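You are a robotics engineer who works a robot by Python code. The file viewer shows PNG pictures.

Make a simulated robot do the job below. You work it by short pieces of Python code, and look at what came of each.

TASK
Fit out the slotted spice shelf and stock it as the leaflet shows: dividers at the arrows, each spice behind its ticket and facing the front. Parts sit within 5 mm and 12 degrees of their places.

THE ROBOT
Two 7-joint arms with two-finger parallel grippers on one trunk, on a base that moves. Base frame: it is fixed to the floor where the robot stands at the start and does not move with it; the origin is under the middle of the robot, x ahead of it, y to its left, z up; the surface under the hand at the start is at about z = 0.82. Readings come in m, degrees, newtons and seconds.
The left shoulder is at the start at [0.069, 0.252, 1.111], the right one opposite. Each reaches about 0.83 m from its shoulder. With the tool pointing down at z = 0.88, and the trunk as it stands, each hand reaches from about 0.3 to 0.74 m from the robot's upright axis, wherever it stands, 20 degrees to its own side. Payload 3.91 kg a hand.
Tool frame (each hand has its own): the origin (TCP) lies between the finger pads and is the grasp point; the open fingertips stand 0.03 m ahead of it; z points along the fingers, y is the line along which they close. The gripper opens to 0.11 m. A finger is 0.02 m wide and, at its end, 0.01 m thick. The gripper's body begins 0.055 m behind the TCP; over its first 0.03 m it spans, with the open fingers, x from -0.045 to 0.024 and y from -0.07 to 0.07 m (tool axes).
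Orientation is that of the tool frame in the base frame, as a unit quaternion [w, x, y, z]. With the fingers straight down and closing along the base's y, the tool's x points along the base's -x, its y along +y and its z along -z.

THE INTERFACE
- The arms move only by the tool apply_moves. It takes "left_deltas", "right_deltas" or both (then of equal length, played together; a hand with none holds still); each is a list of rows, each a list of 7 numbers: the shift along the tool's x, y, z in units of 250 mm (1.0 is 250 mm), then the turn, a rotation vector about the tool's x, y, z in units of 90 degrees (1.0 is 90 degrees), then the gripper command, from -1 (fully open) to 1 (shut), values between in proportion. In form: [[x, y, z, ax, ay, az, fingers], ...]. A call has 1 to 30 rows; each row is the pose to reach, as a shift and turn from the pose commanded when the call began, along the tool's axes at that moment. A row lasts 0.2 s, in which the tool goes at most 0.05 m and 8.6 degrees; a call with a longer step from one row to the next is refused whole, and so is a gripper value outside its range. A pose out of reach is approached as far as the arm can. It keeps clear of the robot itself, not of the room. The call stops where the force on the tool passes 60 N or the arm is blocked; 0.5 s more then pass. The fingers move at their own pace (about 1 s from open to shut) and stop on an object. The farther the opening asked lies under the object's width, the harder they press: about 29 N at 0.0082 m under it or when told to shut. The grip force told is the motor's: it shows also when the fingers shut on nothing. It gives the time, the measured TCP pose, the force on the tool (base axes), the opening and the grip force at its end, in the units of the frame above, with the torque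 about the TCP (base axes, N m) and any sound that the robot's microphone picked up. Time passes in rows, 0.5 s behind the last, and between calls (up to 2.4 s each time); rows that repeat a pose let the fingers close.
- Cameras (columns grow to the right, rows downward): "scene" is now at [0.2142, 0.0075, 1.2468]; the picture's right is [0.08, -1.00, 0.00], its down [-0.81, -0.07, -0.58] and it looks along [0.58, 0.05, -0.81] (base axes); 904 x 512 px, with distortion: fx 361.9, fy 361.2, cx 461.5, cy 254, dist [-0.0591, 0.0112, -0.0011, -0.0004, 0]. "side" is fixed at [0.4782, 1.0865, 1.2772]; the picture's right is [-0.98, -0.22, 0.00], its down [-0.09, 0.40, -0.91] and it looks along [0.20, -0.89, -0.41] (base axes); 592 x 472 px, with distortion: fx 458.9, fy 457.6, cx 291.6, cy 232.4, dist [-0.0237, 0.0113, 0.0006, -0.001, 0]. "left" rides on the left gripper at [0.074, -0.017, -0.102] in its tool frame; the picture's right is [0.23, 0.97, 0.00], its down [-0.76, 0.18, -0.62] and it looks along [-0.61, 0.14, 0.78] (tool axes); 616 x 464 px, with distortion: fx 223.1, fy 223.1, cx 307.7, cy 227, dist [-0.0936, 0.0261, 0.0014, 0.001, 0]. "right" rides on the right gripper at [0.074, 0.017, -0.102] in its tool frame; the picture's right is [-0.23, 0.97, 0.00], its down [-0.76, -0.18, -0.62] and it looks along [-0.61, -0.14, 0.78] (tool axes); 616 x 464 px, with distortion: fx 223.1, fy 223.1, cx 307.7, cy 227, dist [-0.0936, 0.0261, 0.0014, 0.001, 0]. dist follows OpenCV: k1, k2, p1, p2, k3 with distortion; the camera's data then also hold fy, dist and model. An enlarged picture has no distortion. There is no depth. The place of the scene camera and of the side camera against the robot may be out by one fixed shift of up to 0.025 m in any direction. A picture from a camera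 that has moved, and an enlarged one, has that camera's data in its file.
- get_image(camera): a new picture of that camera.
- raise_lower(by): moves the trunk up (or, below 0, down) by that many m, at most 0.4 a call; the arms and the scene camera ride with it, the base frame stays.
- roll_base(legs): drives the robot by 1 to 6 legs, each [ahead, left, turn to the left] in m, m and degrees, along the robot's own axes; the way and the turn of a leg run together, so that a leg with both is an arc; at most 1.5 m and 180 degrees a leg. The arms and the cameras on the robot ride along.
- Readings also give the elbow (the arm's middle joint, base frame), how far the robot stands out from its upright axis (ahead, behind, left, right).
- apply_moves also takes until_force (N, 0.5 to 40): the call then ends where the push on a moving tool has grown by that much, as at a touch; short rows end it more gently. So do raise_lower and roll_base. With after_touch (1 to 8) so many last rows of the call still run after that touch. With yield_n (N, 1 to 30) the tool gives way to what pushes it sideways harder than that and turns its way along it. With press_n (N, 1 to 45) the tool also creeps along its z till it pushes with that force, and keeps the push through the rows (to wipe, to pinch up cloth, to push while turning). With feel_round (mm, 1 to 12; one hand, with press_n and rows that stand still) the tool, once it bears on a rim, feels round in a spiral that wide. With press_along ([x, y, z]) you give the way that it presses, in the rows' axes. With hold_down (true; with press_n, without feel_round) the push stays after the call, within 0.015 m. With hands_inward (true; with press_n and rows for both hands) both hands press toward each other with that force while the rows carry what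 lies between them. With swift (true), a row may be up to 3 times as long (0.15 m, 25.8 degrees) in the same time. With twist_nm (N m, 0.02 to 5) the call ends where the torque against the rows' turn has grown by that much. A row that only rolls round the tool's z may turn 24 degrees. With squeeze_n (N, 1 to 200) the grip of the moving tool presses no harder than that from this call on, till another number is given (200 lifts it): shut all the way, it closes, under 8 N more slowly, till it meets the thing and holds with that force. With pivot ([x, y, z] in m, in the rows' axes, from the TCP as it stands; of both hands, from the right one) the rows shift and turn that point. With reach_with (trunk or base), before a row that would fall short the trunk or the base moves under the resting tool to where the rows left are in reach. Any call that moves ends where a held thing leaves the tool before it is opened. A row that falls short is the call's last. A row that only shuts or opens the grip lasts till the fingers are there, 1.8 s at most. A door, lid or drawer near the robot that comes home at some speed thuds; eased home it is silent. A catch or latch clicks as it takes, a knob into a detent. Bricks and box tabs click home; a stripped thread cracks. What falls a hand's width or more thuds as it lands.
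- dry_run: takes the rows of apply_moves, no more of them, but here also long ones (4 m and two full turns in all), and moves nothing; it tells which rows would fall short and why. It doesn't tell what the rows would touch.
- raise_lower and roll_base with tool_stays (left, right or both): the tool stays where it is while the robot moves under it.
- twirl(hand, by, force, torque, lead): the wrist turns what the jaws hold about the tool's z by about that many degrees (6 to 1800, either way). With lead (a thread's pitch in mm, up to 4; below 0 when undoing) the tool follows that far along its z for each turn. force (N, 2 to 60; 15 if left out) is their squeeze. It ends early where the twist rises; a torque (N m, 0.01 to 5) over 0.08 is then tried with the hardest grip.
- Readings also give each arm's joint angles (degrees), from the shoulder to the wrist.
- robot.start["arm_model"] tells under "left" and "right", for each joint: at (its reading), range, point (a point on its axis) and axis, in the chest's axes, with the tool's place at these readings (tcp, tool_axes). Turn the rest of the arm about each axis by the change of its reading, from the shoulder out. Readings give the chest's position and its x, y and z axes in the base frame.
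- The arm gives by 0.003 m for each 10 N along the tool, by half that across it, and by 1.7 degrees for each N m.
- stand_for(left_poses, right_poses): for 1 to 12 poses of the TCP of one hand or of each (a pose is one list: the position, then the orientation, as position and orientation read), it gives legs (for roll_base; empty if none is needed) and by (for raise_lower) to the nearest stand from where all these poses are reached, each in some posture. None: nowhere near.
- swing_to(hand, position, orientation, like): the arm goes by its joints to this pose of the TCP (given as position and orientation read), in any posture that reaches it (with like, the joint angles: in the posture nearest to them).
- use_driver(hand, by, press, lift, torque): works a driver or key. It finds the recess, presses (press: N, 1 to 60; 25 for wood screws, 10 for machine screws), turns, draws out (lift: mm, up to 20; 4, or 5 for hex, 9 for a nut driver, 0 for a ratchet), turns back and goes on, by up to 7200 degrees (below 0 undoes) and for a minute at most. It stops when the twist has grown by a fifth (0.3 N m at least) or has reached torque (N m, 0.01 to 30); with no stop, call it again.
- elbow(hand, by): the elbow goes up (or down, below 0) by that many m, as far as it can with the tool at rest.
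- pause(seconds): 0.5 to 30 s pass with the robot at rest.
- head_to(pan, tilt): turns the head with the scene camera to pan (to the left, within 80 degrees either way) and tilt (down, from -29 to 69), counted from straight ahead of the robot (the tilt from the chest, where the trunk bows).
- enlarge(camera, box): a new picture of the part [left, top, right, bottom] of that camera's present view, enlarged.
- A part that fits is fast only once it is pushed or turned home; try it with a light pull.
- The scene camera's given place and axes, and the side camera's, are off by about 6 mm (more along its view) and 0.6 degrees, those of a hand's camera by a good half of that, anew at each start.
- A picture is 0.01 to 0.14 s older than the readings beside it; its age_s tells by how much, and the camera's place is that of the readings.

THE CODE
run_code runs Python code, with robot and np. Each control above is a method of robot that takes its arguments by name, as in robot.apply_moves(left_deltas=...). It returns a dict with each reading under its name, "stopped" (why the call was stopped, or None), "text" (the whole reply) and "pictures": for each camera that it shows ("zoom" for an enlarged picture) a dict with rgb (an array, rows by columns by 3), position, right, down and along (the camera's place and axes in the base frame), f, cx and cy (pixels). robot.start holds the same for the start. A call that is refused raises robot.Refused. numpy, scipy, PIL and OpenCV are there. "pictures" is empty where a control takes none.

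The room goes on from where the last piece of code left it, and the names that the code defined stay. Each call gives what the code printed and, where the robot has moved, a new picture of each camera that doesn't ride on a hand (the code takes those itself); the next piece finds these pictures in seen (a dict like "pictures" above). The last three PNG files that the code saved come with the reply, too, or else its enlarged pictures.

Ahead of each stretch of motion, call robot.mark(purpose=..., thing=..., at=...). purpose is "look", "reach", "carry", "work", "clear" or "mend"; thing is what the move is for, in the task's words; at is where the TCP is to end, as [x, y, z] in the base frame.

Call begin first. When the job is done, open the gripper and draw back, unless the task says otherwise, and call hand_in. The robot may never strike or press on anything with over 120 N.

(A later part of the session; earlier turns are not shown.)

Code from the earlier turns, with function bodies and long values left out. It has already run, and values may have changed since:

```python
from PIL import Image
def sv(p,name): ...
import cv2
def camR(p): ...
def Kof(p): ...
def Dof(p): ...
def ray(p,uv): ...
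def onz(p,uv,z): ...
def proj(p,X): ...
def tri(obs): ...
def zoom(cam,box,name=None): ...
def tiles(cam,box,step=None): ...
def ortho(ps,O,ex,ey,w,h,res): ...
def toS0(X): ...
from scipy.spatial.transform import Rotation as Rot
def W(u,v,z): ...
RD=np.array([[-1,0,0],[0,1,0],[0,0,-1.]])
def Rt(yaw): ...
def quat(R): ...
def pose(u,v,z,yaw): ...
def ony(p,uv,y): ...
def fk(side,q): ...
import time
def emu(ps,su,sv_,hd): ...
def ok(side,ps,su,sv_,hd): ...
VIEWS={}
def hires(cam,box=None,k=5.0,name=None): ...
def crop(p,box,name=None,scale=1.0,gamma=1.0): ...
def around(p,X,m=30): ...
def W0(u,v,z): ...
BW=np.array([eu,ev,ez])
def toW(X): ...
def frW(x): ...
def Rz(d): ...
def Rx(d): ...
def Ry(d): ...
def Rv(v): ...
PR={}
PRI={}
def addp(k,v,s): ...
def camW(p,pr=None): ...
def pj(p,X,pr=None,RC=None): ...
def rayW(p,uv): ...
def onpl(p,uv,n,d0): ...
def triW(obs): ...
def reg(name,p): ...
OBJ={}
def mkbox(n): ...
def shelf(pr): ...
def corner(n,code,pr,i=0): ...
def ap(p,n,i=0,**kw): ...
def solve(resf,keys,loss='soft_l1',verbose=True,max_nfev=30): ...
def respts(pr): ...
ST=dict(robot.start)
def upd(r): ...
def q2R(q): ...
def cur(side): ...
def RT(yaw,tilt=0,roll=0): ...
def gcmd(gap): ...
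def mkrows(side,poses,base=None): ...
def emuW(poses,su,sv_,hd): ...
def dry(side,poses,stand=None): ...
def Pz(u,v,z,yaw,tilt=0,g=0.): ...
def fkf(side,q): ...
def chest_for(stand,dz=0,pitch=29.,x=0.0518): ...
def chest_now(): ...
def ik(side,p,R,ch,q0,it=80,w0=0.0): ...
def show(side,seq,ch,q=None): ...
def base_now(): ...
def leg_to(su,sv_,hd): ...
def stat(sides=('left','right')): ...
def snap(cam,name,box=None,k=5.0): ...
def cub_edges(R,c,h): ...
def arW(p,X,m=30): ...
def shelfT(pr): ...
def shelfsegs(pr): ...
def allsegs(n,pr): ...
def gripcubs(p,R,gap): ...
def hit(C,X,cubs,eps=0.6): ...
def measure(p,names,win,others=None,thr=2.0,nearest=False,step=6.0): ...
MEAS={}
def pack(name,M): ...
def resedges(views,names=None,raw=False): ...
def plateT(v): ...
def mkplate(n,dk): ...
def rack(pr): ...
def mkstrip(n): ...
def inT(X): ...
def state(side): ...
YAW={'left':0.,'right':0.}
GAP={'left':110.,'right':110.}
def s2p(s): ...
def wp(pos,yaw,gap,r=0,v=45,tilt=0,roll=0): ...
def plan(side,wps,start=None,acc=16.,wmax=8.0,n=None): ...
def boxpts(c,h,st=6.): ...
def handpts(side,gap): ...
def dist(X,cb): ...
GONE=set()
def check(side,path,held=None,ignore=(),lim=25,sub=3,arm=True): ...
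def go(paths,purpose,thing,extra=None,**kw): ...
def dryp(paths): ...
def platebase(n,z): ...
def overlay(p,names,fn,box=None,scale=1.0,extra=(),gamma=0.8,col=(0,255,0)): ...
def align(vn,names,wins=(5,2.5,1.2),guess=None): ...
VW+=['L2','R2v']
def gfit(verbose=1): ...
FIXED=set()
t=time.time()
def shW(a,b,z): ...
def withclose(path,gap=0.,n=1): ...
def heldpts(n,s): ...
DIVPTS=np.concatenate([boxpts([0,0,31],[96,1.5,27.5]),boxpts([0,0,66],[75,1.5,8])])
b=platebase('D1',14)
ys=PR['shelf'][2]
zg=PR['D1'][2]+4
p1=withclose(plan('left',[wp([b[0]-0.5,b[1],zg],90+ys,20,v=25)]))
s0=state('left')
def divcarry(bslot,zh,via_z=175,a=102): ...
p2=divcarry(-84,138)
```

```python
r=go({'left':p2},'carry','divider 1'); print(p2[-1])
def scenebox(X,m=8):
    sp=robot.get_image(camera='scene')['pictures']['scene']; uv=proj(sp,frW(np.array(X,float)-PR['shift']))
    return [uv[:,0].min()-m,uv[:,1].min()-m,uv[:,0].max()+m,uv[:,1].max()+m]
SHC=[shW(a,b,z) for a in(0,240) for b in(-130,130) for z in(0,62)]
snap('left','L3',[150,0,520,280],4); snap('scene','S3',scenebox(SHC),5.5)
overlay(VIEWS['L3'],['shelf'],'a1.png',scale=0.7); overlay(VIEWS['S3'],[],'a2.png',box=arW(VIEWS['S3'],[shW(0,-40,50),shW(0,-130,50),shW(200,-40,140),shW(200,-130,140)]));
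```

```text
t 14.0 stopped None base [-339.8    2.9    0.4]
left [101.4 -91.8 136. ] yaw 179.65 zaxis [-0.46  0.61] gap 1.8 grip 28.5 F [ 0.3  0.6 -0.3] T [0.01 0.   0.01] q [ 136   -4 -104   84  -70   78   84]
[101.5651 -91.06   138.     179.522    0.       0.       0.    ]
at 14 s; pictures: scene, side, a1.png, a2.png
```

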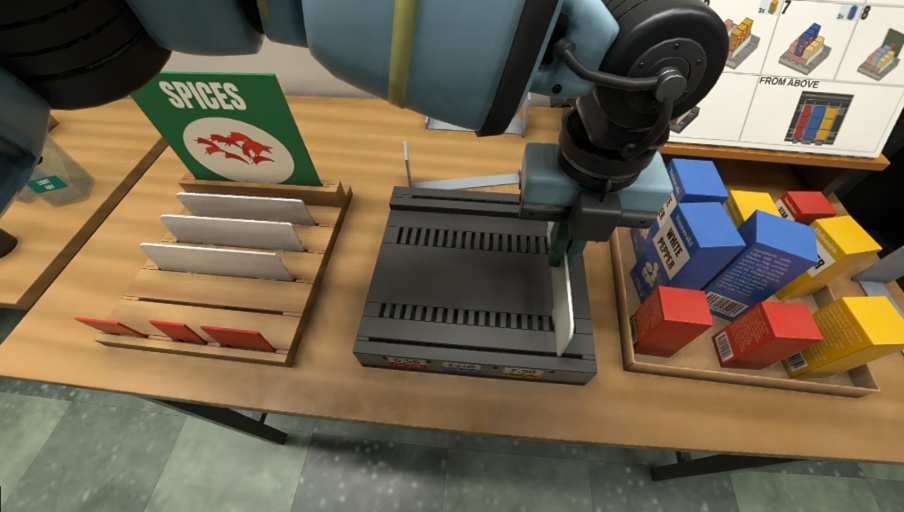

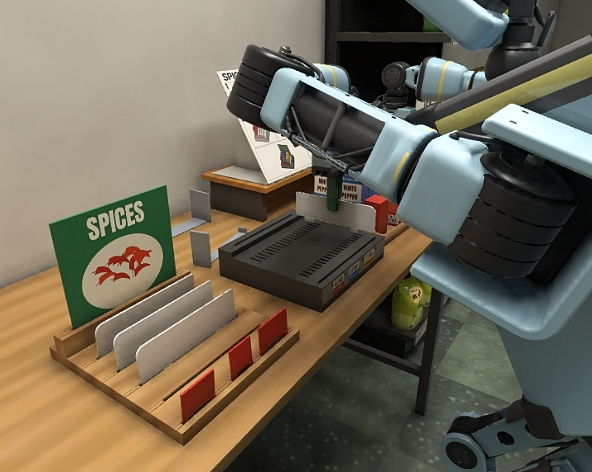

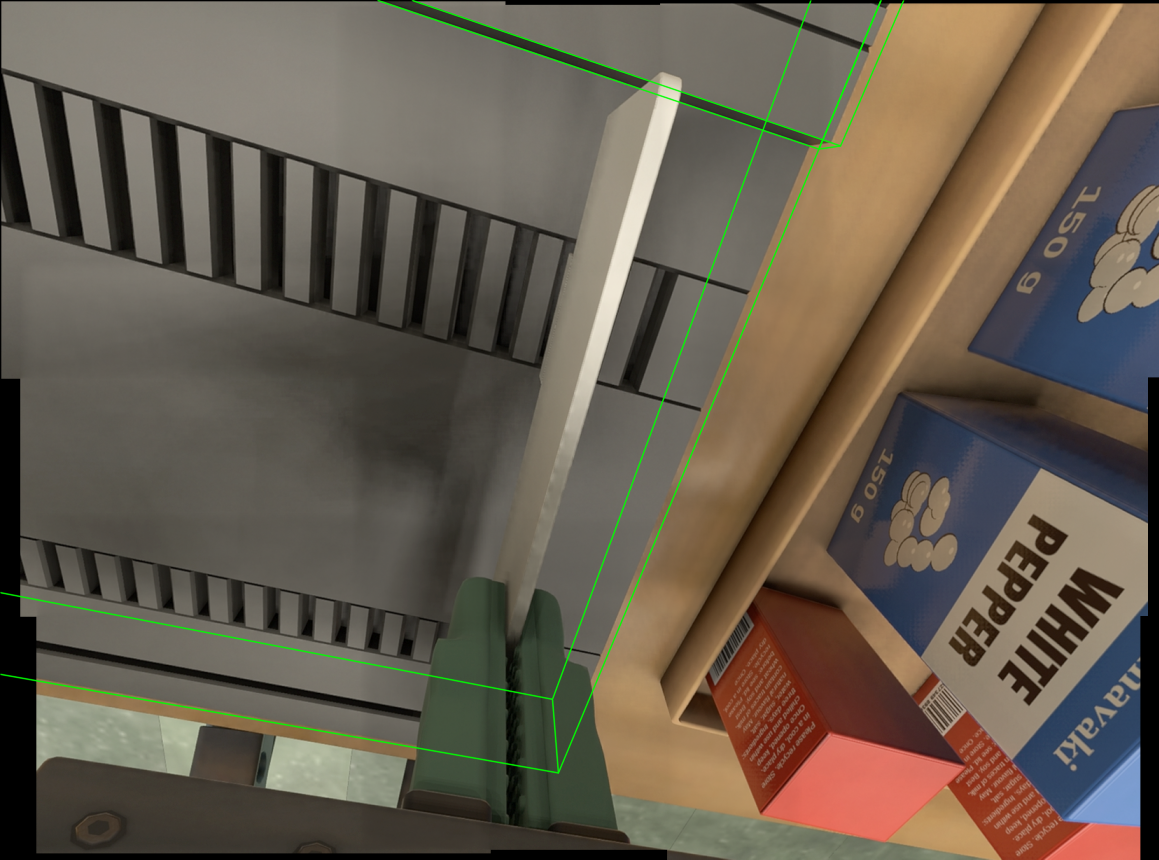

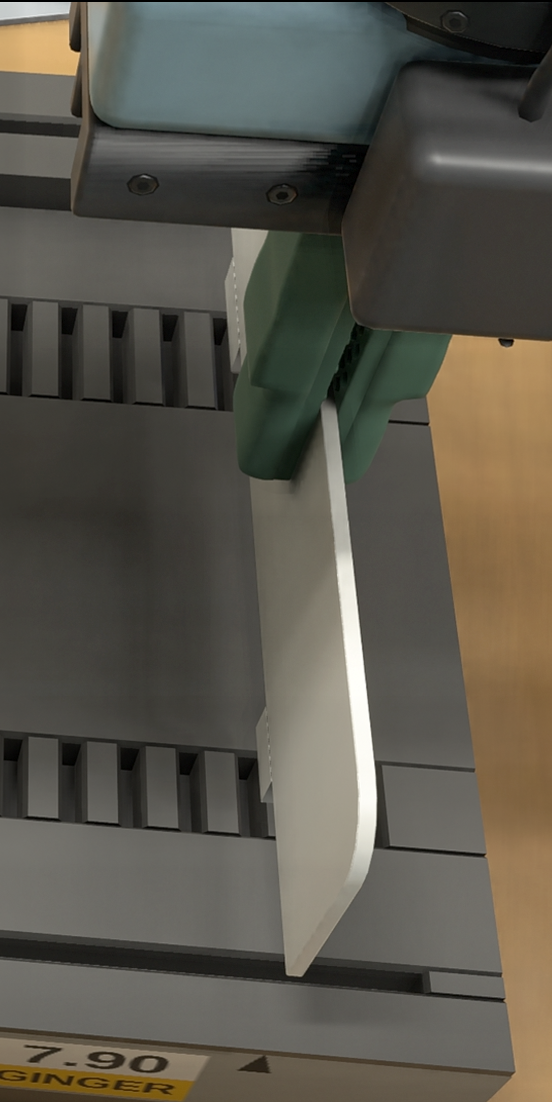

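```python
snap('side','D3v',[280,180,385,250],6)
def setheld(n,side,off):
    p,R=cur(side); Rp=R@off[0]; o=p+R@off[1]; e=Rot.from_matrix(Rp).as_euler('ZYX',degrees=True)
    PR[n][:]=[*o,*e]; PRI[n][0][:]=PR[n]; PRI[n][1][:]=[4,4,3,2,3,2]
    for vn in MEAS: MEAS[vn].pop(n,None)
# plate axes in the tool: x (normal) = -tool y, y (along) = -tool x, z = -tool z
PLT=np.array([[0,-1,0],[-1,0,0],[0,0,-1.]])
setheld('D1','left',(PLT,np.array([-0.6,0,5.0]))); print(PR['D1'])
align('L3',['shelf','R1','B1','B2'],wins=(1.5,1.2)); align('S3',['shelf'],wins=(1.5,1.2)); 
def fitobj(ns,vns,wins=(2,1.2,0.8),keys=None,verbose=1):
    for w in wins:
        for vn in vns:
            for n in ns: MEAS.setdefault(vn,{}).pop(n,None)
            pack(vn,measure(VIEWS[vn],ns,w,nearest=w<1.3))
        solve(resedges(vns,ns),keys or ns,loss='cauchy',verbose=verbose and w==wins[-1],max_nfev=8)
    if verbose: print({vn:(len(x:=resedges([vn],ns,raw=True)(PR)),round(float(np.median(np.abs(x))),2)) for vn in vns if any(n in MEAS[vn] for n in ns)})
fitobj(['D1'],['L3','S3','D3v'])
R,o=plateT(PR['D1'])
def orthoW(p,o,ex,ey,w,h,res):
    gx,gy=np.meshgrid(np.arange(0,w,res),np.arange(0,h,res)); X=o+gx.reshape(-1,1)*ex+gy.reshape(-1,1)*ey
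    uv=pj(p,X).reshape(*gx.shape,2).astype(np.float32); return cv2.remap(p['rgb'],uv[...,0],uv[...,1],cv2.INTER_CUBIC)
sgn=np.sign(R[1,0]); ims=[orthoW(VIEWS[v],o+R@[1.5*sgn,-105,5],R[:,1],-R[:,2],210,85,0.2) for v in ('D3v','S3')]
Image.fromarray(np.vstack(ims)).save('a1.png'); print(R[:,1])
```

```text
[100.714  -91.7629 131.0054  89.6476  -0.609    0.4685]
L3 offset [-0.18 -1.78  0.84 -0.01  0.01 -0.01] n 371 med 0.47
S3 offset [-0.12  0.17 -0.25 -0.01 -0.01 -0.01] n 361 med 0.28
D1 [101.25 -91.1  130.46  89.7   -0.68   0.66] +- [0.2  0.13 0.17 0.08 0.21 0.16]
{'L3': (19, 0.72), 'S3': (34, 0.23), 'D3v': (62, 0.39)}
[-0.9999  0.0051  0.0115]
at 14 s; pictures: a1.png
```

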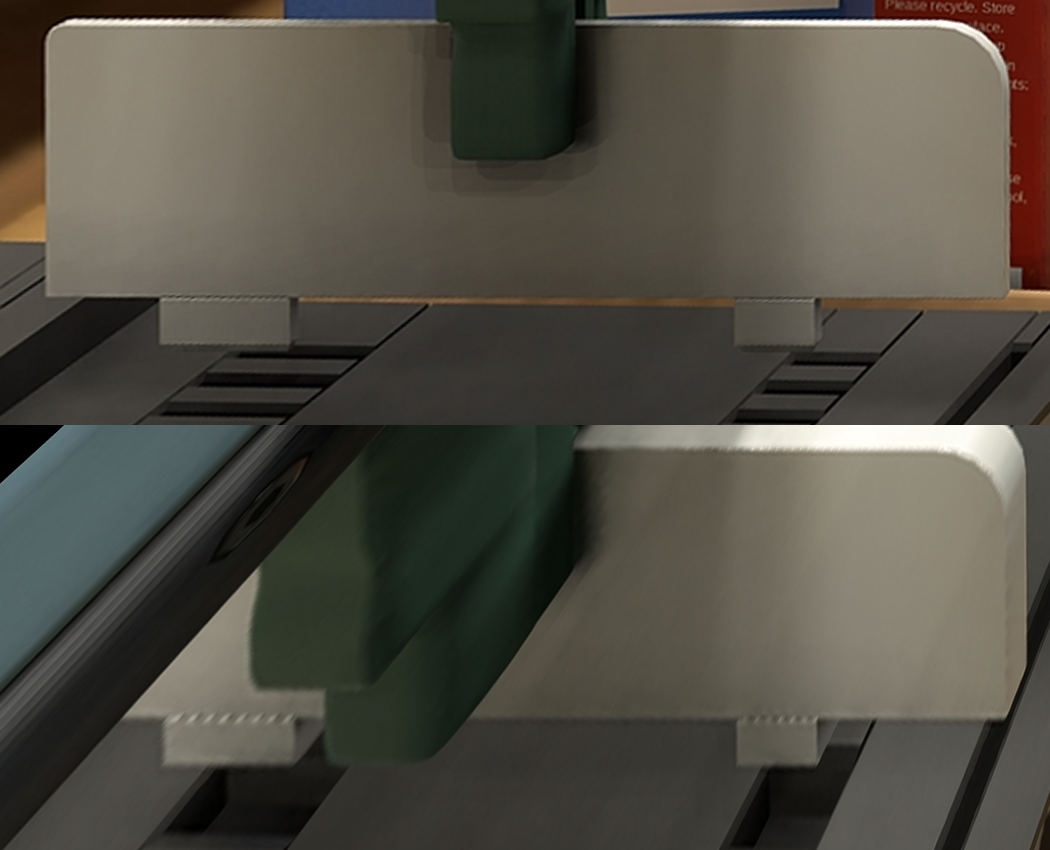

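```python
def mkdiv(n):
    def f(pr):
        L,t,h=pr['dD']; R,o=plateT(pr[n])
        return [(R,o+R@[0,0,-h/2],np.array([t,L,h])/2),(R,o+R@[0,-60,-h-5],np.array([t,26,10])/2),(R,o+R@[0,50,-h-5],np.array([t,16,10])/2)]
    OBJ[n]=f
for n in ('D1','D2','D3','D4'): mkdiv(n)
VW+=['L3','S3','D3v']; fitobj(['D1'],['L3','S3','D3v'],wins=(0.8,),verbose=0)
gfit(1); fitobj(['D1'],['L3','S3','D3v'],wins=(0.8,))
def toSh(X):
    R,o=shelfT(PR); return (np.array(X)-o)@R
def tabs(n):
    R,o=plateT(PR[n]); h=PR['dD'][2]; return toSh([o+R@[0,50,-h-10],o+R@[0,-60,-h-10]])
def inhand(n,side):
    p,R=cur(side); Rp,o=plateT(PR[n]); return R.T@Rp,(o-p)@R
print('tabs',np.round(tabs('D1'),2)); Ri,oi=inhand('D1','left'); print(np.round(oi,2),np.round(Rot.from_matrix(Ri@PLT.T).as_rotvec(degrees=True),2)); print(PR['dD'])
```

```text
c_scene [ 4.91  4.47 -2.28 -0.13  0.32  0.26]
c_side [ 5.98 -2.7   3.93  0.09  0.04  0.34]
c_left [ 0.01 -1.76 -6.67 -0.05  0.02 -0.12]
c_right [ 1.74  0.57  4.18 -0.03  0.07 -0.25]
shift [ 6.68 -9.2  -0.18]
z0 [1.77]
v_S0 [ 0.21 -0.11  0.07 -0.   -0.   -0.01]
v_D0 [-0. -0. -0.  0.  0. -0.]
v_L0 [ 0.23 -0.62 -0.41 -0.03  0.   -0.01]
v_R0 [ 0.27  0.18  0.11 -0.   -0.03 -0.02]
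shelf [ 0.15 -5.72 -0.46]
dS [260.02 240.02  49.95 205.09  61.87]
v_S1 [-0.17  0.12  0.03 -0.   -0.    0.01]
v_L1 [ 0.14  0.11  0.11 -0.03 -0.04  0.04]
v_R1v [ 0.13  0.59  0.02  0.05 -0.05  0.05]
slots [ 12.     2.91  42.37  61.83 147.33 176.85  13.18  19.01 218.78 223.33]
v_L2 [-0.09 -0.24 -0.23 -0.04  0.   -0.03]
v_R2v [-0.62  0.43 -0.14  0.08  0.04 -0.02]
v_L3 [-0.07 -0.46  0.51 -0.05  0.02  0.  ]
v_S3 [-0.01  0.02 -0.12  0.01  0.   -0.  ]
v_D3v [ 0.  0.  0. -0. -0.  0.]
{'S0': 0.23, 'D0': 0.22, 'L0': 0.3, 'R0': 0.35, 'S1': 0.26, 'L1': 0.18, 'R1v': 0.27, 'L2': 0.5, 'R2v': 0.54, 'L3': 0.29, 'S3': 0.22, 'D3v': 0.4}
D1 [101.18 -90.55 130.53  89.79  -0.7    0.6 ] +- [0.18 0.12 0.15 0.07 0.17 0.14]
{'L3': (27, 1.3), 'S3': (41, 0.36), 'D3v': (84, 0.44)}
tabs [[ 51.03 -83.47  64.96]
 [161.02 -82.97  63.8 ]]
[-0.14 -1.21  5.48] [ 0.09 -0.13 -0.15]
[191.8285   2.8251  54.342 ]
at 14 s; pictures: none, as the robot has not moved
```

```python
def R2s(p,R,side,gap):
    e=Rot.from_matrix(R@RD.T).as_euler('ZYX',degrees=True); yaw=e[0]+360*np.round((YAW[side]-e[0])/360)
    return np.array([*p,yaw,e[1],-e[2],gap])
def toolfor(side,ih,Rp,o,gap=0):
    R=Rp@ih[0].T; return R2s(o-R@ih[1],R,side,gap)
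def W_(s,r=0,v=45): return dict(s=np.array(s,float),r=r,v=v)
def divgoal(b,dz): return Rz(90+PR['shelf'][2]),shW(102.1,b,50+PR['dD'][2]+dz)
IH=inhand('D1','left')
s=toolfor('left',IH,*divgoal(-84,13)); p3=plan('left',[W_(s,v=8)]); print(np.round(p3,2))
r=go({'left':p3},'carry','divider 1')
def relook(n,side,tag,views,hbox=None,sbox=None,dbox=None,ih=None,alignwith=('shelf',)):
    if ih is not None: setheld(n,side,ih)
    vs=[]
    for cam in views:
        vn=cam[0].upper()+cam[1]+tag
        if cam=='scene': snap(cam,vn,sbox or scenebox(SHC),5.5)
        elif cam=='side': snap(cam,vn,dbox or [215,180,390,300],5.5)
        else: snap(cam,vn,hbox or [150,0,480,240],4)
        if cam!='side': align(vn,list(alignwith),wins=(1.5,1.2))
        vs.append(vn)
    fitobj([n],vs); return vs
vs=relook('D1','left','4',('left','scene','side'),ih=IH); print('tabs',np.round(tabs('D1'),2),inhand('D1','left')[1])
```

```text
[[101.53 -91.78 130.15 179.52  -0.16   0.25   0.  ]
 [101.69 -91.74 124.59 179.4    0.13  -0.09   0.  ]]
t 14.6 stopped None base [-339.8    2.9    0.4]
left [102.4 -90.9 123.7] yaw 178.93 zaxis [ 0.1  -0.56] gap 1.8 grip 29.3 F [ 0.5 -0.4 -0.4] T [ 0.01  0.   -0.03] q [ 136   -4 -105   86  -72   76   84]
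Le4 offset [ 0.54  0.51 -0.95  0.02 -0.06  0.02] n 201 med 0.22
Sc4 offset [-0.26  0.02 -0.28 -0.01 -0.03 -0.  ] n 335 med 0.2
D1 [102.51 -90.32 119.32  89.27   0.14   0.39] +- [0.18 0.13 0.17 0.07 0.17 0.15]
{'Le4': (28, 1.39), 'Sc4': (40, 0.44), 'Si4': (86, 0.76)}
tabs [[ 52.6  -83.7   53.55]
 [162.6  -84.22  52.81]] [ 0.1126 -0.5986  4.3726]
at 15 s; pictures: scene, side, 370_zoom.png, 371_zoom.png, 372_zoom.png
```

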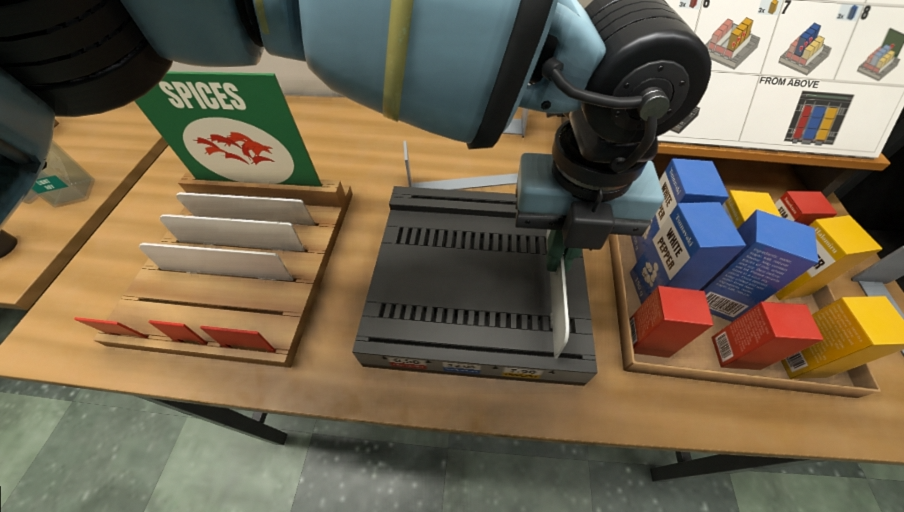

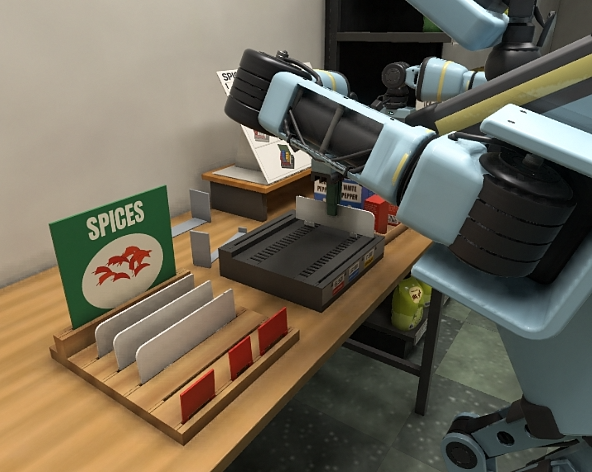

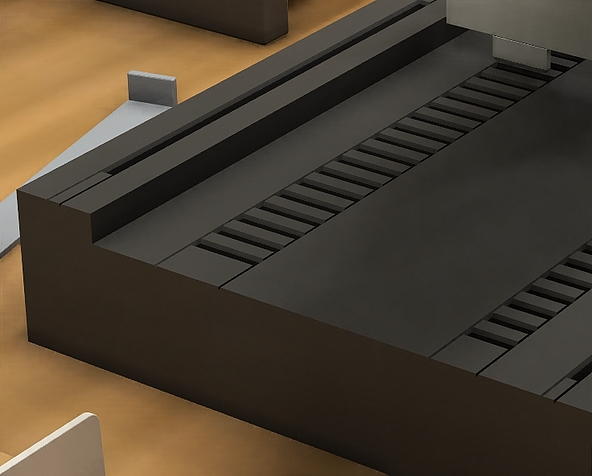

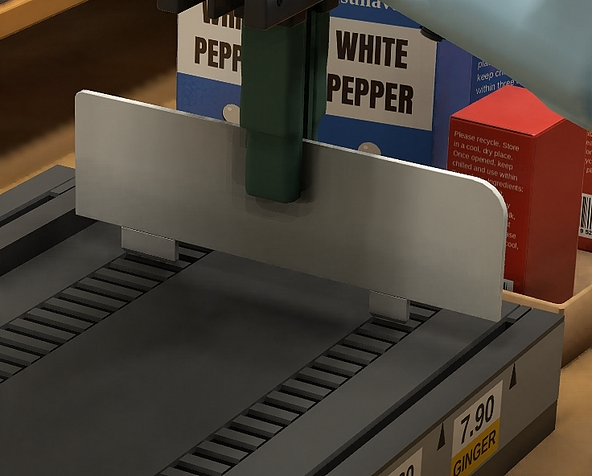

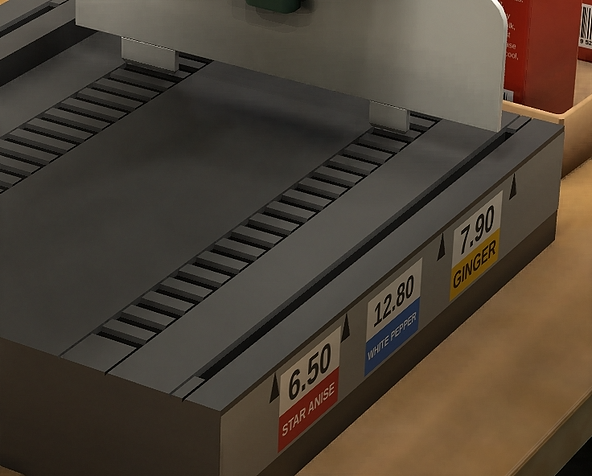

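```python
def dot(): Image.fromarray(np.zeros((8,8,3),np.uint8)).save('dot.png')
for vn,p in VIEWS.items():
    if p['cam'] in('left','right'):
        tp,tR,_=p['tools'][p['cam']]; Rc=BW@camR(p).T; M=tR.T@Rc
        print(vn,np.round((toW(p['position'])-tp)@tR,2),np.round(Rot.from_matrix(M).as_euler('ZYX',degrees=True),2))
print(ST['left_orientation'],ST['left_position'])
r=robot.get_image(camera='left'); print(r.get('left_orientation'),r.get('left_position'),r['pictures']['left']['position'],r['pictures']['left']['along']); print(r['text'])
dot()
```

```text
L0 [  72.73  -14.85 -103.5 ] [ 76.89  -0.03 -38.49]
R0 [  73.67   16.31 -100.6 ] [102.94   0.1  -38.6 ]
L1 [  76.25  -16.4  -101.44] [ 76.91  -0.01 -38.62]
R1v [  72.95   16.98 -102.  ] [103.05  -0.04 -38.48]
L2 [  72.6   -16.99 -103.18] [ 76.67   0.08 -38.77]
R2v [  73.62   19.46 -101.94] [103.19  -0.01 -38.44]
L3 [ 73.43 -19.11 -99.91] [ 76.95   0.1  -38.6 ]
Le4 [  72.72  -17.66 -103.33] [ 76.71  -0.01 -38.63]
[0.005, 0.98, -0.197, 0.0] [0.5874, 0.1594, 0.9439]
None None [0.6615 0.1486 1.0472] [-0.6174  0.0949 -0.7809]
taken
at 15 s; pictures: dot.png
```

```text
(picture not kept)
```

```python
X=[c+R@(s*h) for R,c,h in OBJ['D1'](PR) for s in (np.array([1,1,1]),np.array([-1,-1,-1]),np.array([1,-1,1]),np.array([1,1,-1]))]
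q1=overlay(VIEWS['Le4'],['D1'],'a1.png',box=[650,60,1050,860],scale=1.0); q2=overlay(VIEWS['Sc4'],['D1'],'a2.png',box=arW(VIEWS['Sc4'],X,40),scale=0.8)
a=crop(VIEWS['L3'],[VIEWS['L3']['cx']-VIEWS['Le4']['cx']+650,VIEWS['L3']['cy']-VIEWS['Le4']['cy']+60,VIEWS['L3']['cx']-VIEWS['Le4']['cx']+1050,VIEWS['L3']['cy']-VIEWS['Le4']['cy']+860],gamma=0.8)['rgb']
b=np.array(Image.open('a1.png'))[:a.shape[0]]; Image.fromarray(np.hstack([b,a[:b.shape[0]]])).save('a1.png')
```

```text
at 15 s; pictures: a2.png, a1.png
```

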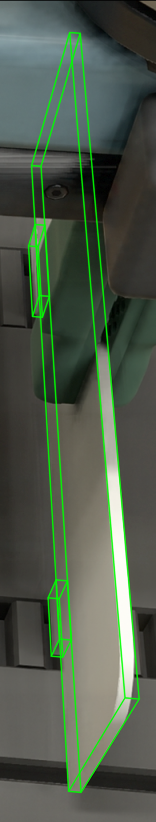

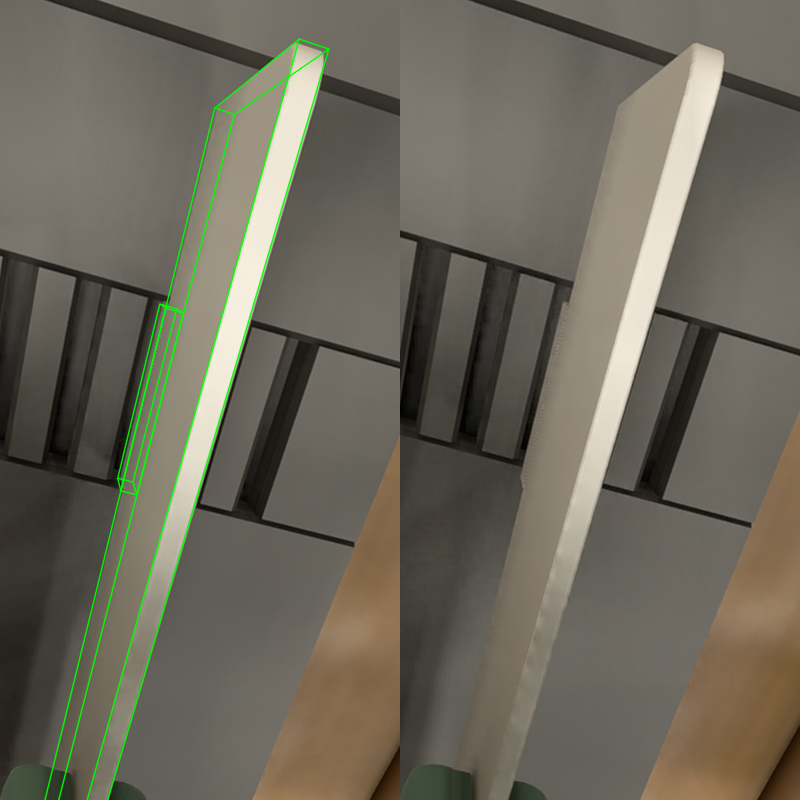

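```python
MOUNT={'left':(np.array([74,-17,-102.]),Rot.from_euler('ZYX',[76.86,0,-38.58],degrees=True).as_matrix()),'right':(np.array([74,17,-102.]),Rot.from_euler('ZYX',[103.12,0,-38.55],degrees=True).as_matrix())}
EST={}
def rawcur(side): return toW(ST[side+'_position']), BW@q2R(ST[side+'_orientation'])
def camtool(p,off=None):
    R=BW@camR(p).T; U,_,Vt=np.linalg.svd(R); R=U@Vt; C=toW(p['position'])
    if off is not None: C=C+off[:3];R=Rv(off[3:])@R
    t,M=MOUNT[p['cam']]; Rt_=R@M.T; return C-Rt_@t,Rt_
def cur(side):
    if EST.get(side,(None,))[0]!=ST['t']:
        p=robot.get_image(camera=side)['pictures'][side]; p['cam']=side; a,R=camtool(p); EST[side]=(ST['t'],0.75*a+0.25*rawcur(side)[0],R)
    return EST[side][1].copy(),EST[side][2].copy()
def useview(vn):
    p=VIEWS[vn]; EST[p['cam']]=(ST['t'],)+camtool(p,PR['v_'+vn])
useview('Le4'); IH=inhand('D1','left'); print(np.round(IH[1],2),np.round(Rot.from_matrix(IH[0]@PLT.T).as_rotvec(degrees=True),2))
s=state('left'); e=s.copy(); e[:3]+=[-0.4,0,-14.2]
p4=np.linspace(s,e,5)[1:]
r=go({'left':p4},'work','divider 1',until_force=8); dot()
```

```text
[0.79 0.41 4.74] [ 0.4  -0.51 -0.18]
t 15.7 stopped None base [-339.8    2.9    0.4]
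left [ 99.5 -90.  110.8] yaw 178.98 zaxis [ 0.08 -0.47] gap 1.8 grip 29.5 F [ 0.1 -0.1  3.3] T [ 0.02  0.08 -0.07] q [ 134   -4 -106   86  -73   75   84]
at 16 s; pictures: scene, side, dot.png
```

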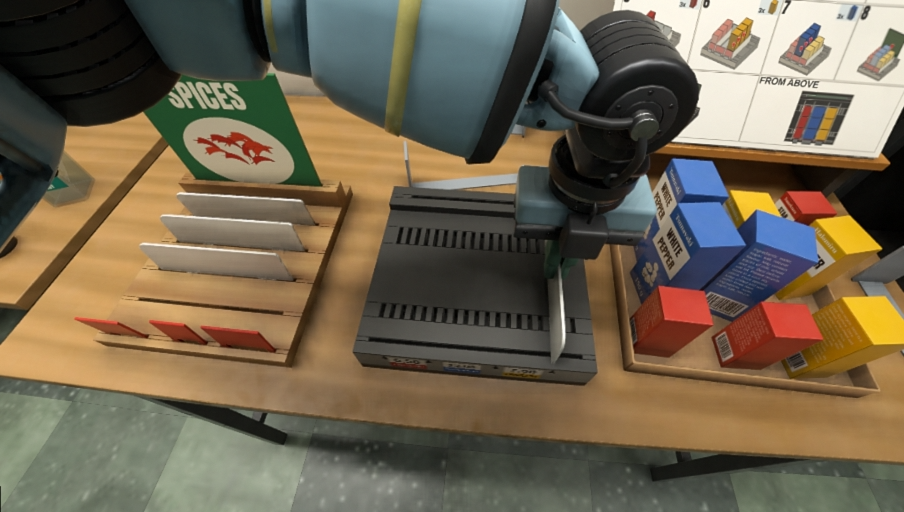

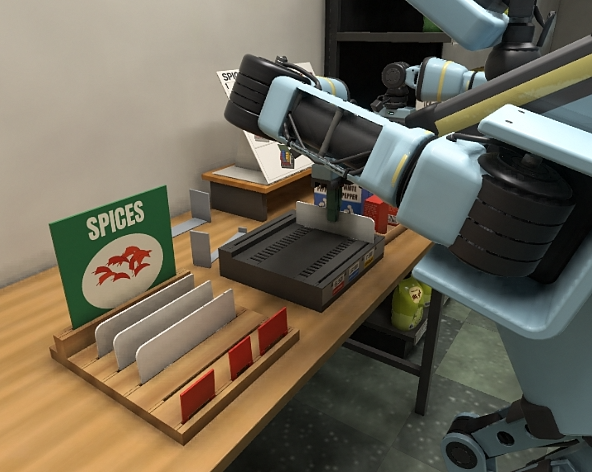

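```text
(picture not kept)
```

```python
vs=relook('D1','left','5',('left','scene','side'),ih=IH); print('tabs',np.round(tabs('D1'),2),inhand('D1','left')[1])
X=[c+R@(s*h) for R,c,h in OBJ['D1'](PR) for s in (np.array([1,1,1]),np.array([-1,-1,-1]),np.array([1,-1,1]),np.array([1,1,-1]))]
crop(VIEWS['Si5'],arW(VIEWS['Si5'],X,40),'a1.png',gamma=0.7);
```

```text
Le5 offset [ 1.14  0.27  0.3   0.01 -0.02  0.07] n 184 med 0.22
Sc5 offset [-0.07  0.13 -0.29 -0.01 -0.02 -0.01] n 334 med 0.21
D1 [101.32 -89.93 106.69  89.1    0.43   0.5 ] +- [0.2  0.13 0.18 0.08 0.18 0.18]
{'Le5': (25, 0.45), 'Sc5': (35, 0.49), 'Si5': (69, 0.76)}
tabs [[ 51.28 -83.48  41.02]
 [161.27 -84.33  40.07]] [ 1.7749 -0.0923  4.1004]
at 16 s; pictures: a1.png
```

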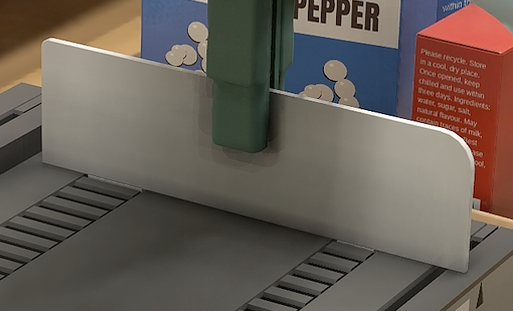

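```python
useview('Le5')
p,R=cur('left'); CMDR={'left':Rv([-0.5,-0.23,0.25])@R}; print(np.degrees(CMDR['left'][:2,2]))
CMDR['right']=RT(-90.87+0.26)
LOG=[]
def rowsfor(side,path,mode):
    p,R=cur(side); Rc=CMDR[side]
    poses=[s2p(s) for s in path]
    if mode=='meas': poses=[(x,Rx_@R.T@Rc,g) for x,Rx_,g in poses]
    return mkrows(side,poses,base=(p,Rc)),poses[-1][1]
def go(paths,purpose,thing,mode='cmd',**kw):
    kws={};newR={}
    for side,path in paths.items(): kws[side+'_deltas'],newR[side]=rowsfor(side,path,mode)
    side=list(paths)[0]
    if purpose: robot.mark(purpose=purpose,thing=thing,at=[float(x) for x in frW(paths[side][-1][:3])])
    r=upd(robot.apply_moves(**kws,**kw))
    for side,path in paths.items():
        YAW[side]=path[-1][3];GAP[side]=path[-1][6];CMDR[side]=newR[side]
        p,R=cur(side); e=Rot.from_matrix(R@CMDR[side].T).as_rotvec(degrees=True)
        print(purpose,side,'t',ST['t'],'stop:',ST['stopped'],'at',np.round(p,1),'err',np.round(p-path[-1][:3],1),'rot-cmd',np.round(e,2),'gap %.1f'%(ST[side+'_finger_gap']*1000),'grip',ST[side+'_grasp_force'],'F',np.round(BW@np.array(ST[side+'_ft_force']),1),'T',np.round(BW@np.array(ST[side+'_ft_torque']),2),'q',np.round(ST[side+'_joint angles']).astype(int))
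        LOG.append((side,path[-1].copy(),p-path[-1][:3],e))
    snd=[l for l in r['text'].split('\n') if any(w in l.lower() for w in('sound','heard','short','click','thud'))]
    if snd: print(snd)
    return r
def dryp(paths,mode='cmd'):
    t=robot.dry_run(**{s+'_deltas':rowsfor(s,p,mode)[0] for s,p in paths.items()})['text']; print('  dry:',t); return t.startswith('every')
def cstate(side):
    return R2s(cur(side)[0],CMDR[side],side,GAP[side])
def release(side,gap,up,v=30):
    s=cstate(side); a=s.copy();a[6]=gap; b=a.copy(); b[2]+=up
    return np.vstack([a,plan(side,[W_(b,v=v)],start=a)])
GONE.discard('D1')
pa=release('left',20,38); r=go({'left':pa},'clear','divider 1')
ys=PR['shelf'][2]
def divreach(n,zv=175):
    s=cstate('left'); b=platebase(n,14); 
    return withclose(plan('left',[wp([s[0],s[1]+25,zv],s[3],20,r=20),wp([b[0],b[1]-45,zv-15],90+ys,22,r=60),wp([b[0],b[1],135],90+ys,22,r=25),wp([b[0],b[1],PR[n][2]+4.5],90+ys,20,v=25)],start=s))
pb=divreach('D2'); check('left',pb[:-1],lim=25); dryp({'left':pb}); dot()
```

```text
[ 0.3376 -0.9653]
clear left t 17.1 stop: None at [100.4 -91.2 148.9] err [ 0.1 -1.6 -0.1] rot-cmd [ 0.39 -0.23 -0.2 ] gap 19.7 grip 0.0 F [ 0.1 -0.3 -0.4] T [0.02 0.01 0.  ] q [ 138   -3 -103   86  -70   78   84]
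  rows 17 clear: {('finger', 'D2'): (5.3, 17.0), ('finger', 'D1'): (20.5, 1.0), ('finger', 'D3'): (22.9, 17.0)}
  dry: every row is in reach
at 17 s; pictures: scene, side, dot.png
```

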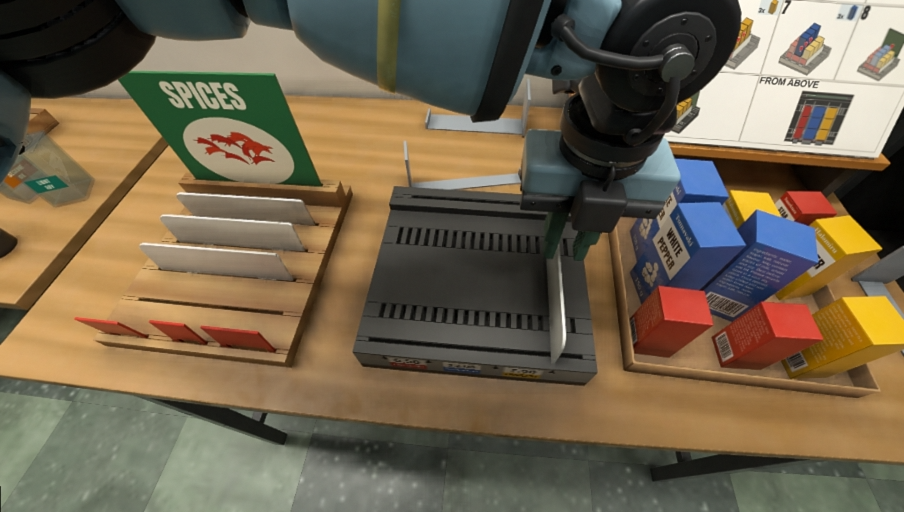

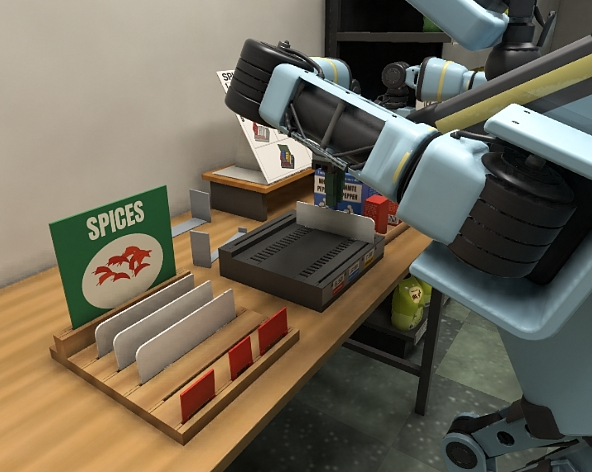

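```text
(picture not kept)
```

```python
def divreach(n,zv=175,gap=28):
    s=cstate('left'); b=platebase(n,14); 
    return withclose(plan('left',[wp([s[0],s[1]+25,zv],s[3],gap,r=20),wp([b[0],b[1]-45,zv-15],90+ys,gap,r=60),wp([b[0],b[1],135],90+ys,gap,r=25),wp([b[0],b[1],PR[n][2]+4.5],90+ys,gap,v=22)],start=s))
pb=divreach('D2'); r=go({'left':pb},'reach','divider 2')
def divcarry(n,bslot,dz=14,via_z=185,pre=None):
    s=cstate('left'); p,R=cur('left'); 
    ih=(PLT,np.array([(PR[n][:3]-p)@R[:,0],0,(PR[n][:3]-p)@R[:,2]])); g=toolfor('left',ih,*divgoal(bslot,dz)); g[3]+=360*np.round((180-g[3])/360)
    w=pre or [wp([s[0],s[1],s[2]+25],s[3],0,r=10,v=14),wp([s[0],s[1]-10,via_z],s[3],0,r=45)]
    return plan('left',w+[wp([g[0],g[1]+40,via_z],g[3],0,r=50),wp([g[0],g[1],via_z-15],g[3],0,r=25),W_(g,v=20)],start=s),ih
GONE.add('D2'); pc,IH=divcarry('D2',-24); print(IH[1]); check('left',pc[3:],held=(DIVPTS,3),lim=25); dryp({'left':pc}); dot()
```

```text
reach left t 21.4 stop: None at [101.9 333.8  83.4] err [0.6 0.2 3.4] rot-cmd [ 0.46  0.04 -0.11] gap 1.8 grip 28.7 F [ 0.  -0.3  0.4] T [ 0.04 -0.    0.  ] q [ 130   66 -107  117  -89   82  -40]
[0.2059 0.     7.8936]
  rows 15 clear: {('held', 'shelf'): (2.3, 15.0)}
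  dry: every row is in reach
at 21 s; pictures: scene, side, dot.png
```

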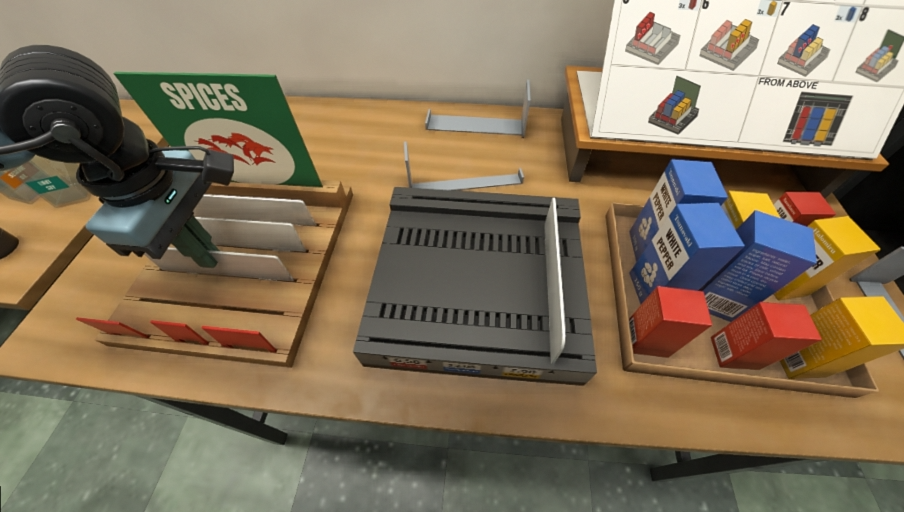

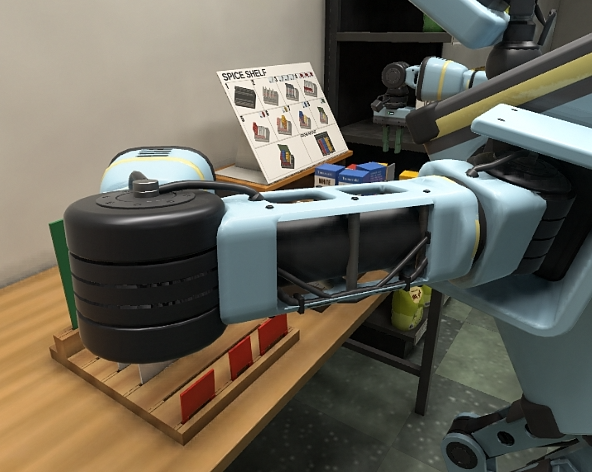

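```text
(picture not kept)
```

```python
def trim(side,k=0.7):
    p,R=cur(side); e=Rot.from_matrix(R@CMDR[side].T).as_rotvec(degrees=True); CMDR[side]=Rv(k*e)@CMDR[side]
CMDR['left']=Rv([0.44,-0.08,-0.12])@CMDR['left']
def grasped(Rp,o,side,axis=0,mid=None):
    # object frame in the tool after the pads have squared and centred it along object axis `axis`
    p,R=cur(side); Ri=R.T@Rp; oi=(o-p)@R; n=Ri[:,axis]; t=np.array([0,np.sign(n[1]),0.])
    ax=np.cross(n,t); Ri=cv2.Rodrigues(ax/max(np.linalg.norm(ax),1e-9)*np.arcsin(min(1,np.linalg.norm(ax))))[0]@Ri; oi[1]=0; return Ri,oi
DIVPTS=np.concatenate([boxpts([0,0,32],[96,1.5,27.5]),boxpts([5,0,64.5],[68,1.5,5])])
def divcarry(n,bslot,dz=14,via_z=185,pre=None,ih=None):
    s=cstate('left'); ih=ih or grasped(*plateT(PR[n]),'left'); g=toolfor('left',ih,*divgoal(bslot,dz)); g[3]+=360*np.round((180-g[3])/360)
    w=pre or [wp([s[0],s[1],s[2]+25],s[3],0,r=10,v=14,tilt=s[4],roll=s[5]),wp([s[0],s[1]-10,via_z],s[3],0,r=45)]
    return plan('left',w+[wp([g[0],g[1]+40,via_z],g[3],0,r=50),wp([g[0],g[1],via_z-15],g[3],0,r=25,tilt=g[4],roll=g[5]),W_(g,v=20)],start=s),ih
pc,IH=divcarry('D2',-24,dz=15); print(np.round(pc[-1],2))
r=go({'left':pc},'carry','divider 2')
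vs=relook('D2','left','6',('left','scene','side'),ih=IH); useview('Le6'); IH=inhand('D2','left'); print('tabs',np.round(tabs('D2'),2),IH[1]); dot()
```

```text
[101.91 -30.54 129.01 179.54  -0.47   0.     0.  ]
carry left t 25.5 stop: None at [102.4 -28.1 127.3] err [ 0.4  2.4 -1.7] rot-cmd [0.02 0.1  0.04] gap 2.0 grip 28.7 F [ 0.2 -0.3 -0.4] T [-0.01  0.02 -0.04] q [ 136    6 -105   96  -73   76   84]
Le6 offset [ 0.5  -0.91  0.54  0.01 -0.05  0.  ] n 236 med 0.19
Sc6 offset [ 0.11  0.08 -0.34 -0.    0.01 -0.01] n 226 med 0.26
D2 [104.05 -28.87 120.3   89.75  -0.22   0.1 ] +- [0.2  0.12 0.15 0.07 0.16 0.15]
{'Le6': (28, 0.61), 'Sc6': (45, 0.52), 'Si6': (83, 0.34)}
tabs [[ 53.97 -22.25  54.27]
 [163.97 -21.86  54.08]] [1.6362 0.3518 7.5042]
at 25 s; pictures: scene, side, dot.png
```

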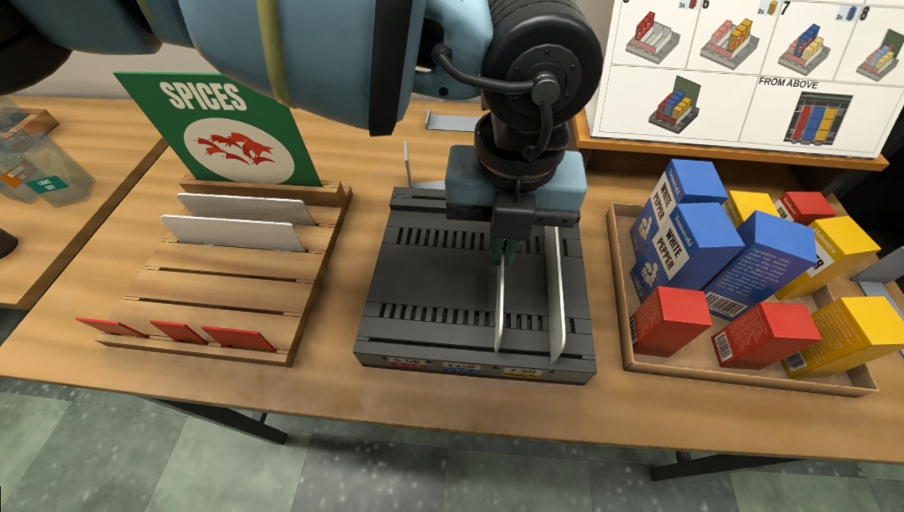

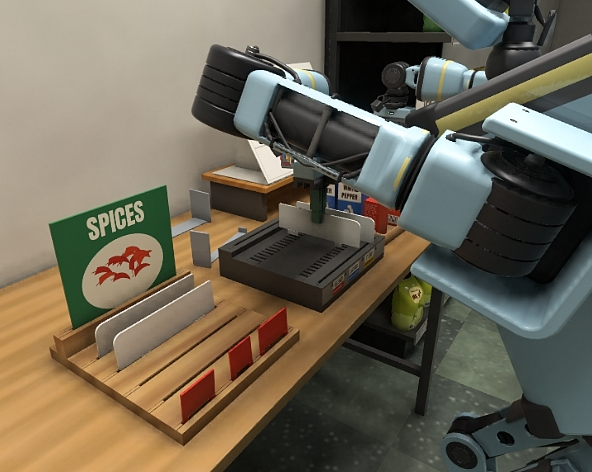

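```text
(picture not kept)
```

```python
TAG=[6]
def look(n,side,ih,views=None,**kw):
    TAG[0]+=1; vs=relook(n,side,str(TAG[0]),views or (side,'scene','side'),ih=ih,**kw)
    if VIEWS[vs[0]]['cam']==side: useview(vs[0])
    return inhand(n,side)
def diverr(n,b): 
    t=tabs(n); return t-np.array([[52.1,b,50],[162.1,b,50]])
def stepto(side,g,nrows,purpose,thing,**kw):
    s=state(side); g=g.copy(); g[3]+=360*np.round((s[3]-g[3])/360); return go({side:np.linspace(s,g,nrows+1)[1:]},purpose,thing,mode='meas',**kw)
def divinsert(n,b,thing):
    global IH
    e=diverr(n,b)
    if np.abs(e[:,:2]).max()>0.8:
        stepto('left',toolfor('left',IH,*divgoal(b,12.3)),2,'carry',thing); IH=look(n,'left',IH); e=diverr(n,b); print('tab err',np.round(e,2).tolist())
    if np.abs(e[:,1]).max()<=0.95 and np.abs(e[:,0]).max()<=1.2:
        g=toolfor('left',IH,*divgoal(b,-1.0)); s=state('left'); g[3:6]=s[3:6]; g[:2]=s[:2]-0.7*e[:,:2].mean(0)
        stepto('left',g,4,'work',thing,until_force=8); IH=look(n,'left',IH); print('tab err',np.round(diverr(n,b),2).tolist())
divinsert('D2',-24,'divider 2'); dot()
```

```text
carry left t 26.3 stop: None at [100.7 -32.1 125.9] err [ 0.2 -1.9  0. ] rot-cmd [0.34 0.26 0.11] gap 2.0 grip 29.1 F [-0.5 -0.9 -1. ] T [-0.    0.01  0.  ] q [ 136    6 -105   95  -73   76   84]
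Le7 offset [ 0.5   0.93 -0.03 -0.04 -0.1   0.08] n 235 med 0.21
Sc7 offset [ 0.14  0.02 -0.26  0.01  0.01 -0.01] n 226 med 0.26
D2 [102.88 -31.31 118.37  89.7   -0.34   0.1 ] +- [0.2  0.12 0.15 0.07 0.16 0.15]
{'Le7': (28, 0.93), 'Sc7': (44, 0.6), 'Si7': (83, 0.37)}
tab err [[0.71, -0.53, 2.35], [0.71, -0.22, 2.15]]
work left t 27.3 stop: None at [ 99.4 -30.6 114.2] err [-1.1  0.1  1.6] rot-cmd [0.28 0.19 0.01] gap 2.0 grip 29.3 F [-0.6  0.3  2.3] T [ 0.01 -0.01 -0.02] q [ 135    6 -106   96  -74   75   84]
Le8 offset [ 0.94 -0.49 -0.62  0.03 -0.05  0.16] n 222 med 0.24
Sc8 offset [ 0.18 -0.02 -0.37  0.    0.01 -0.01] n 221 med 0.28
D2 [102.15 -30.98 107.72  89.66  -0.15   0.43] +- [0.22 0.12 0.17 0.07 0.18 0.17]
{'Le8': (24, 0.48), 'Sc8': (38, 0.48), 'Si8': (68, 0.83)}
tab err [[-0.38, -0.38, -8.01], [-0.38, -0.15, -8.84]]
at 27 s; pictures: scene, side, dot.png
```

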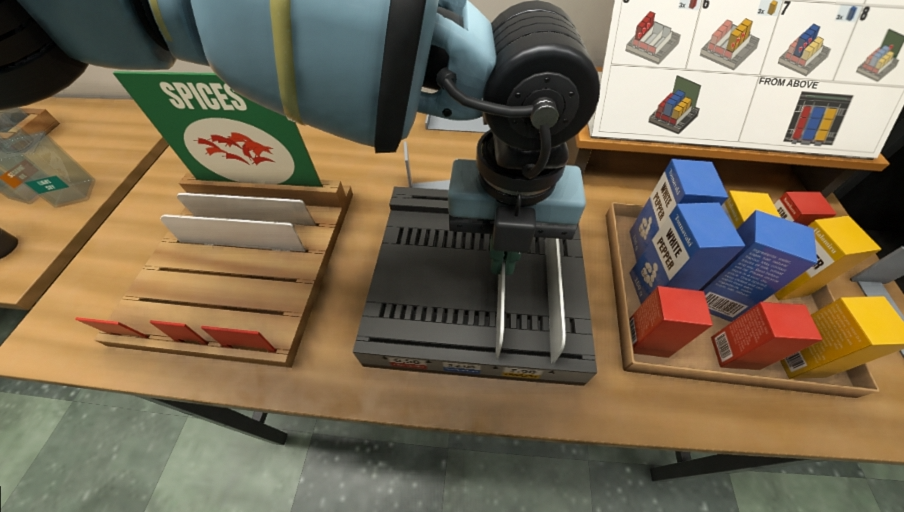

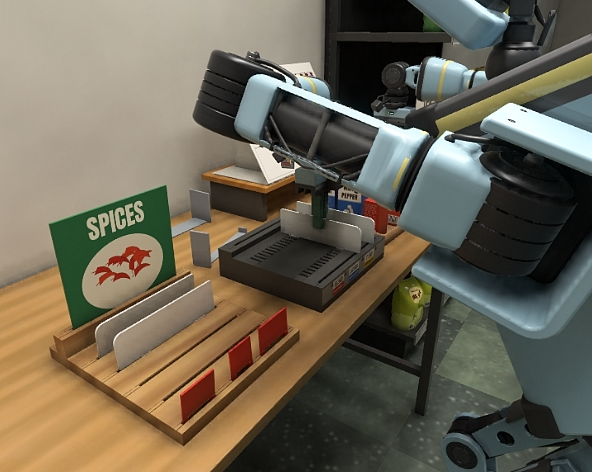

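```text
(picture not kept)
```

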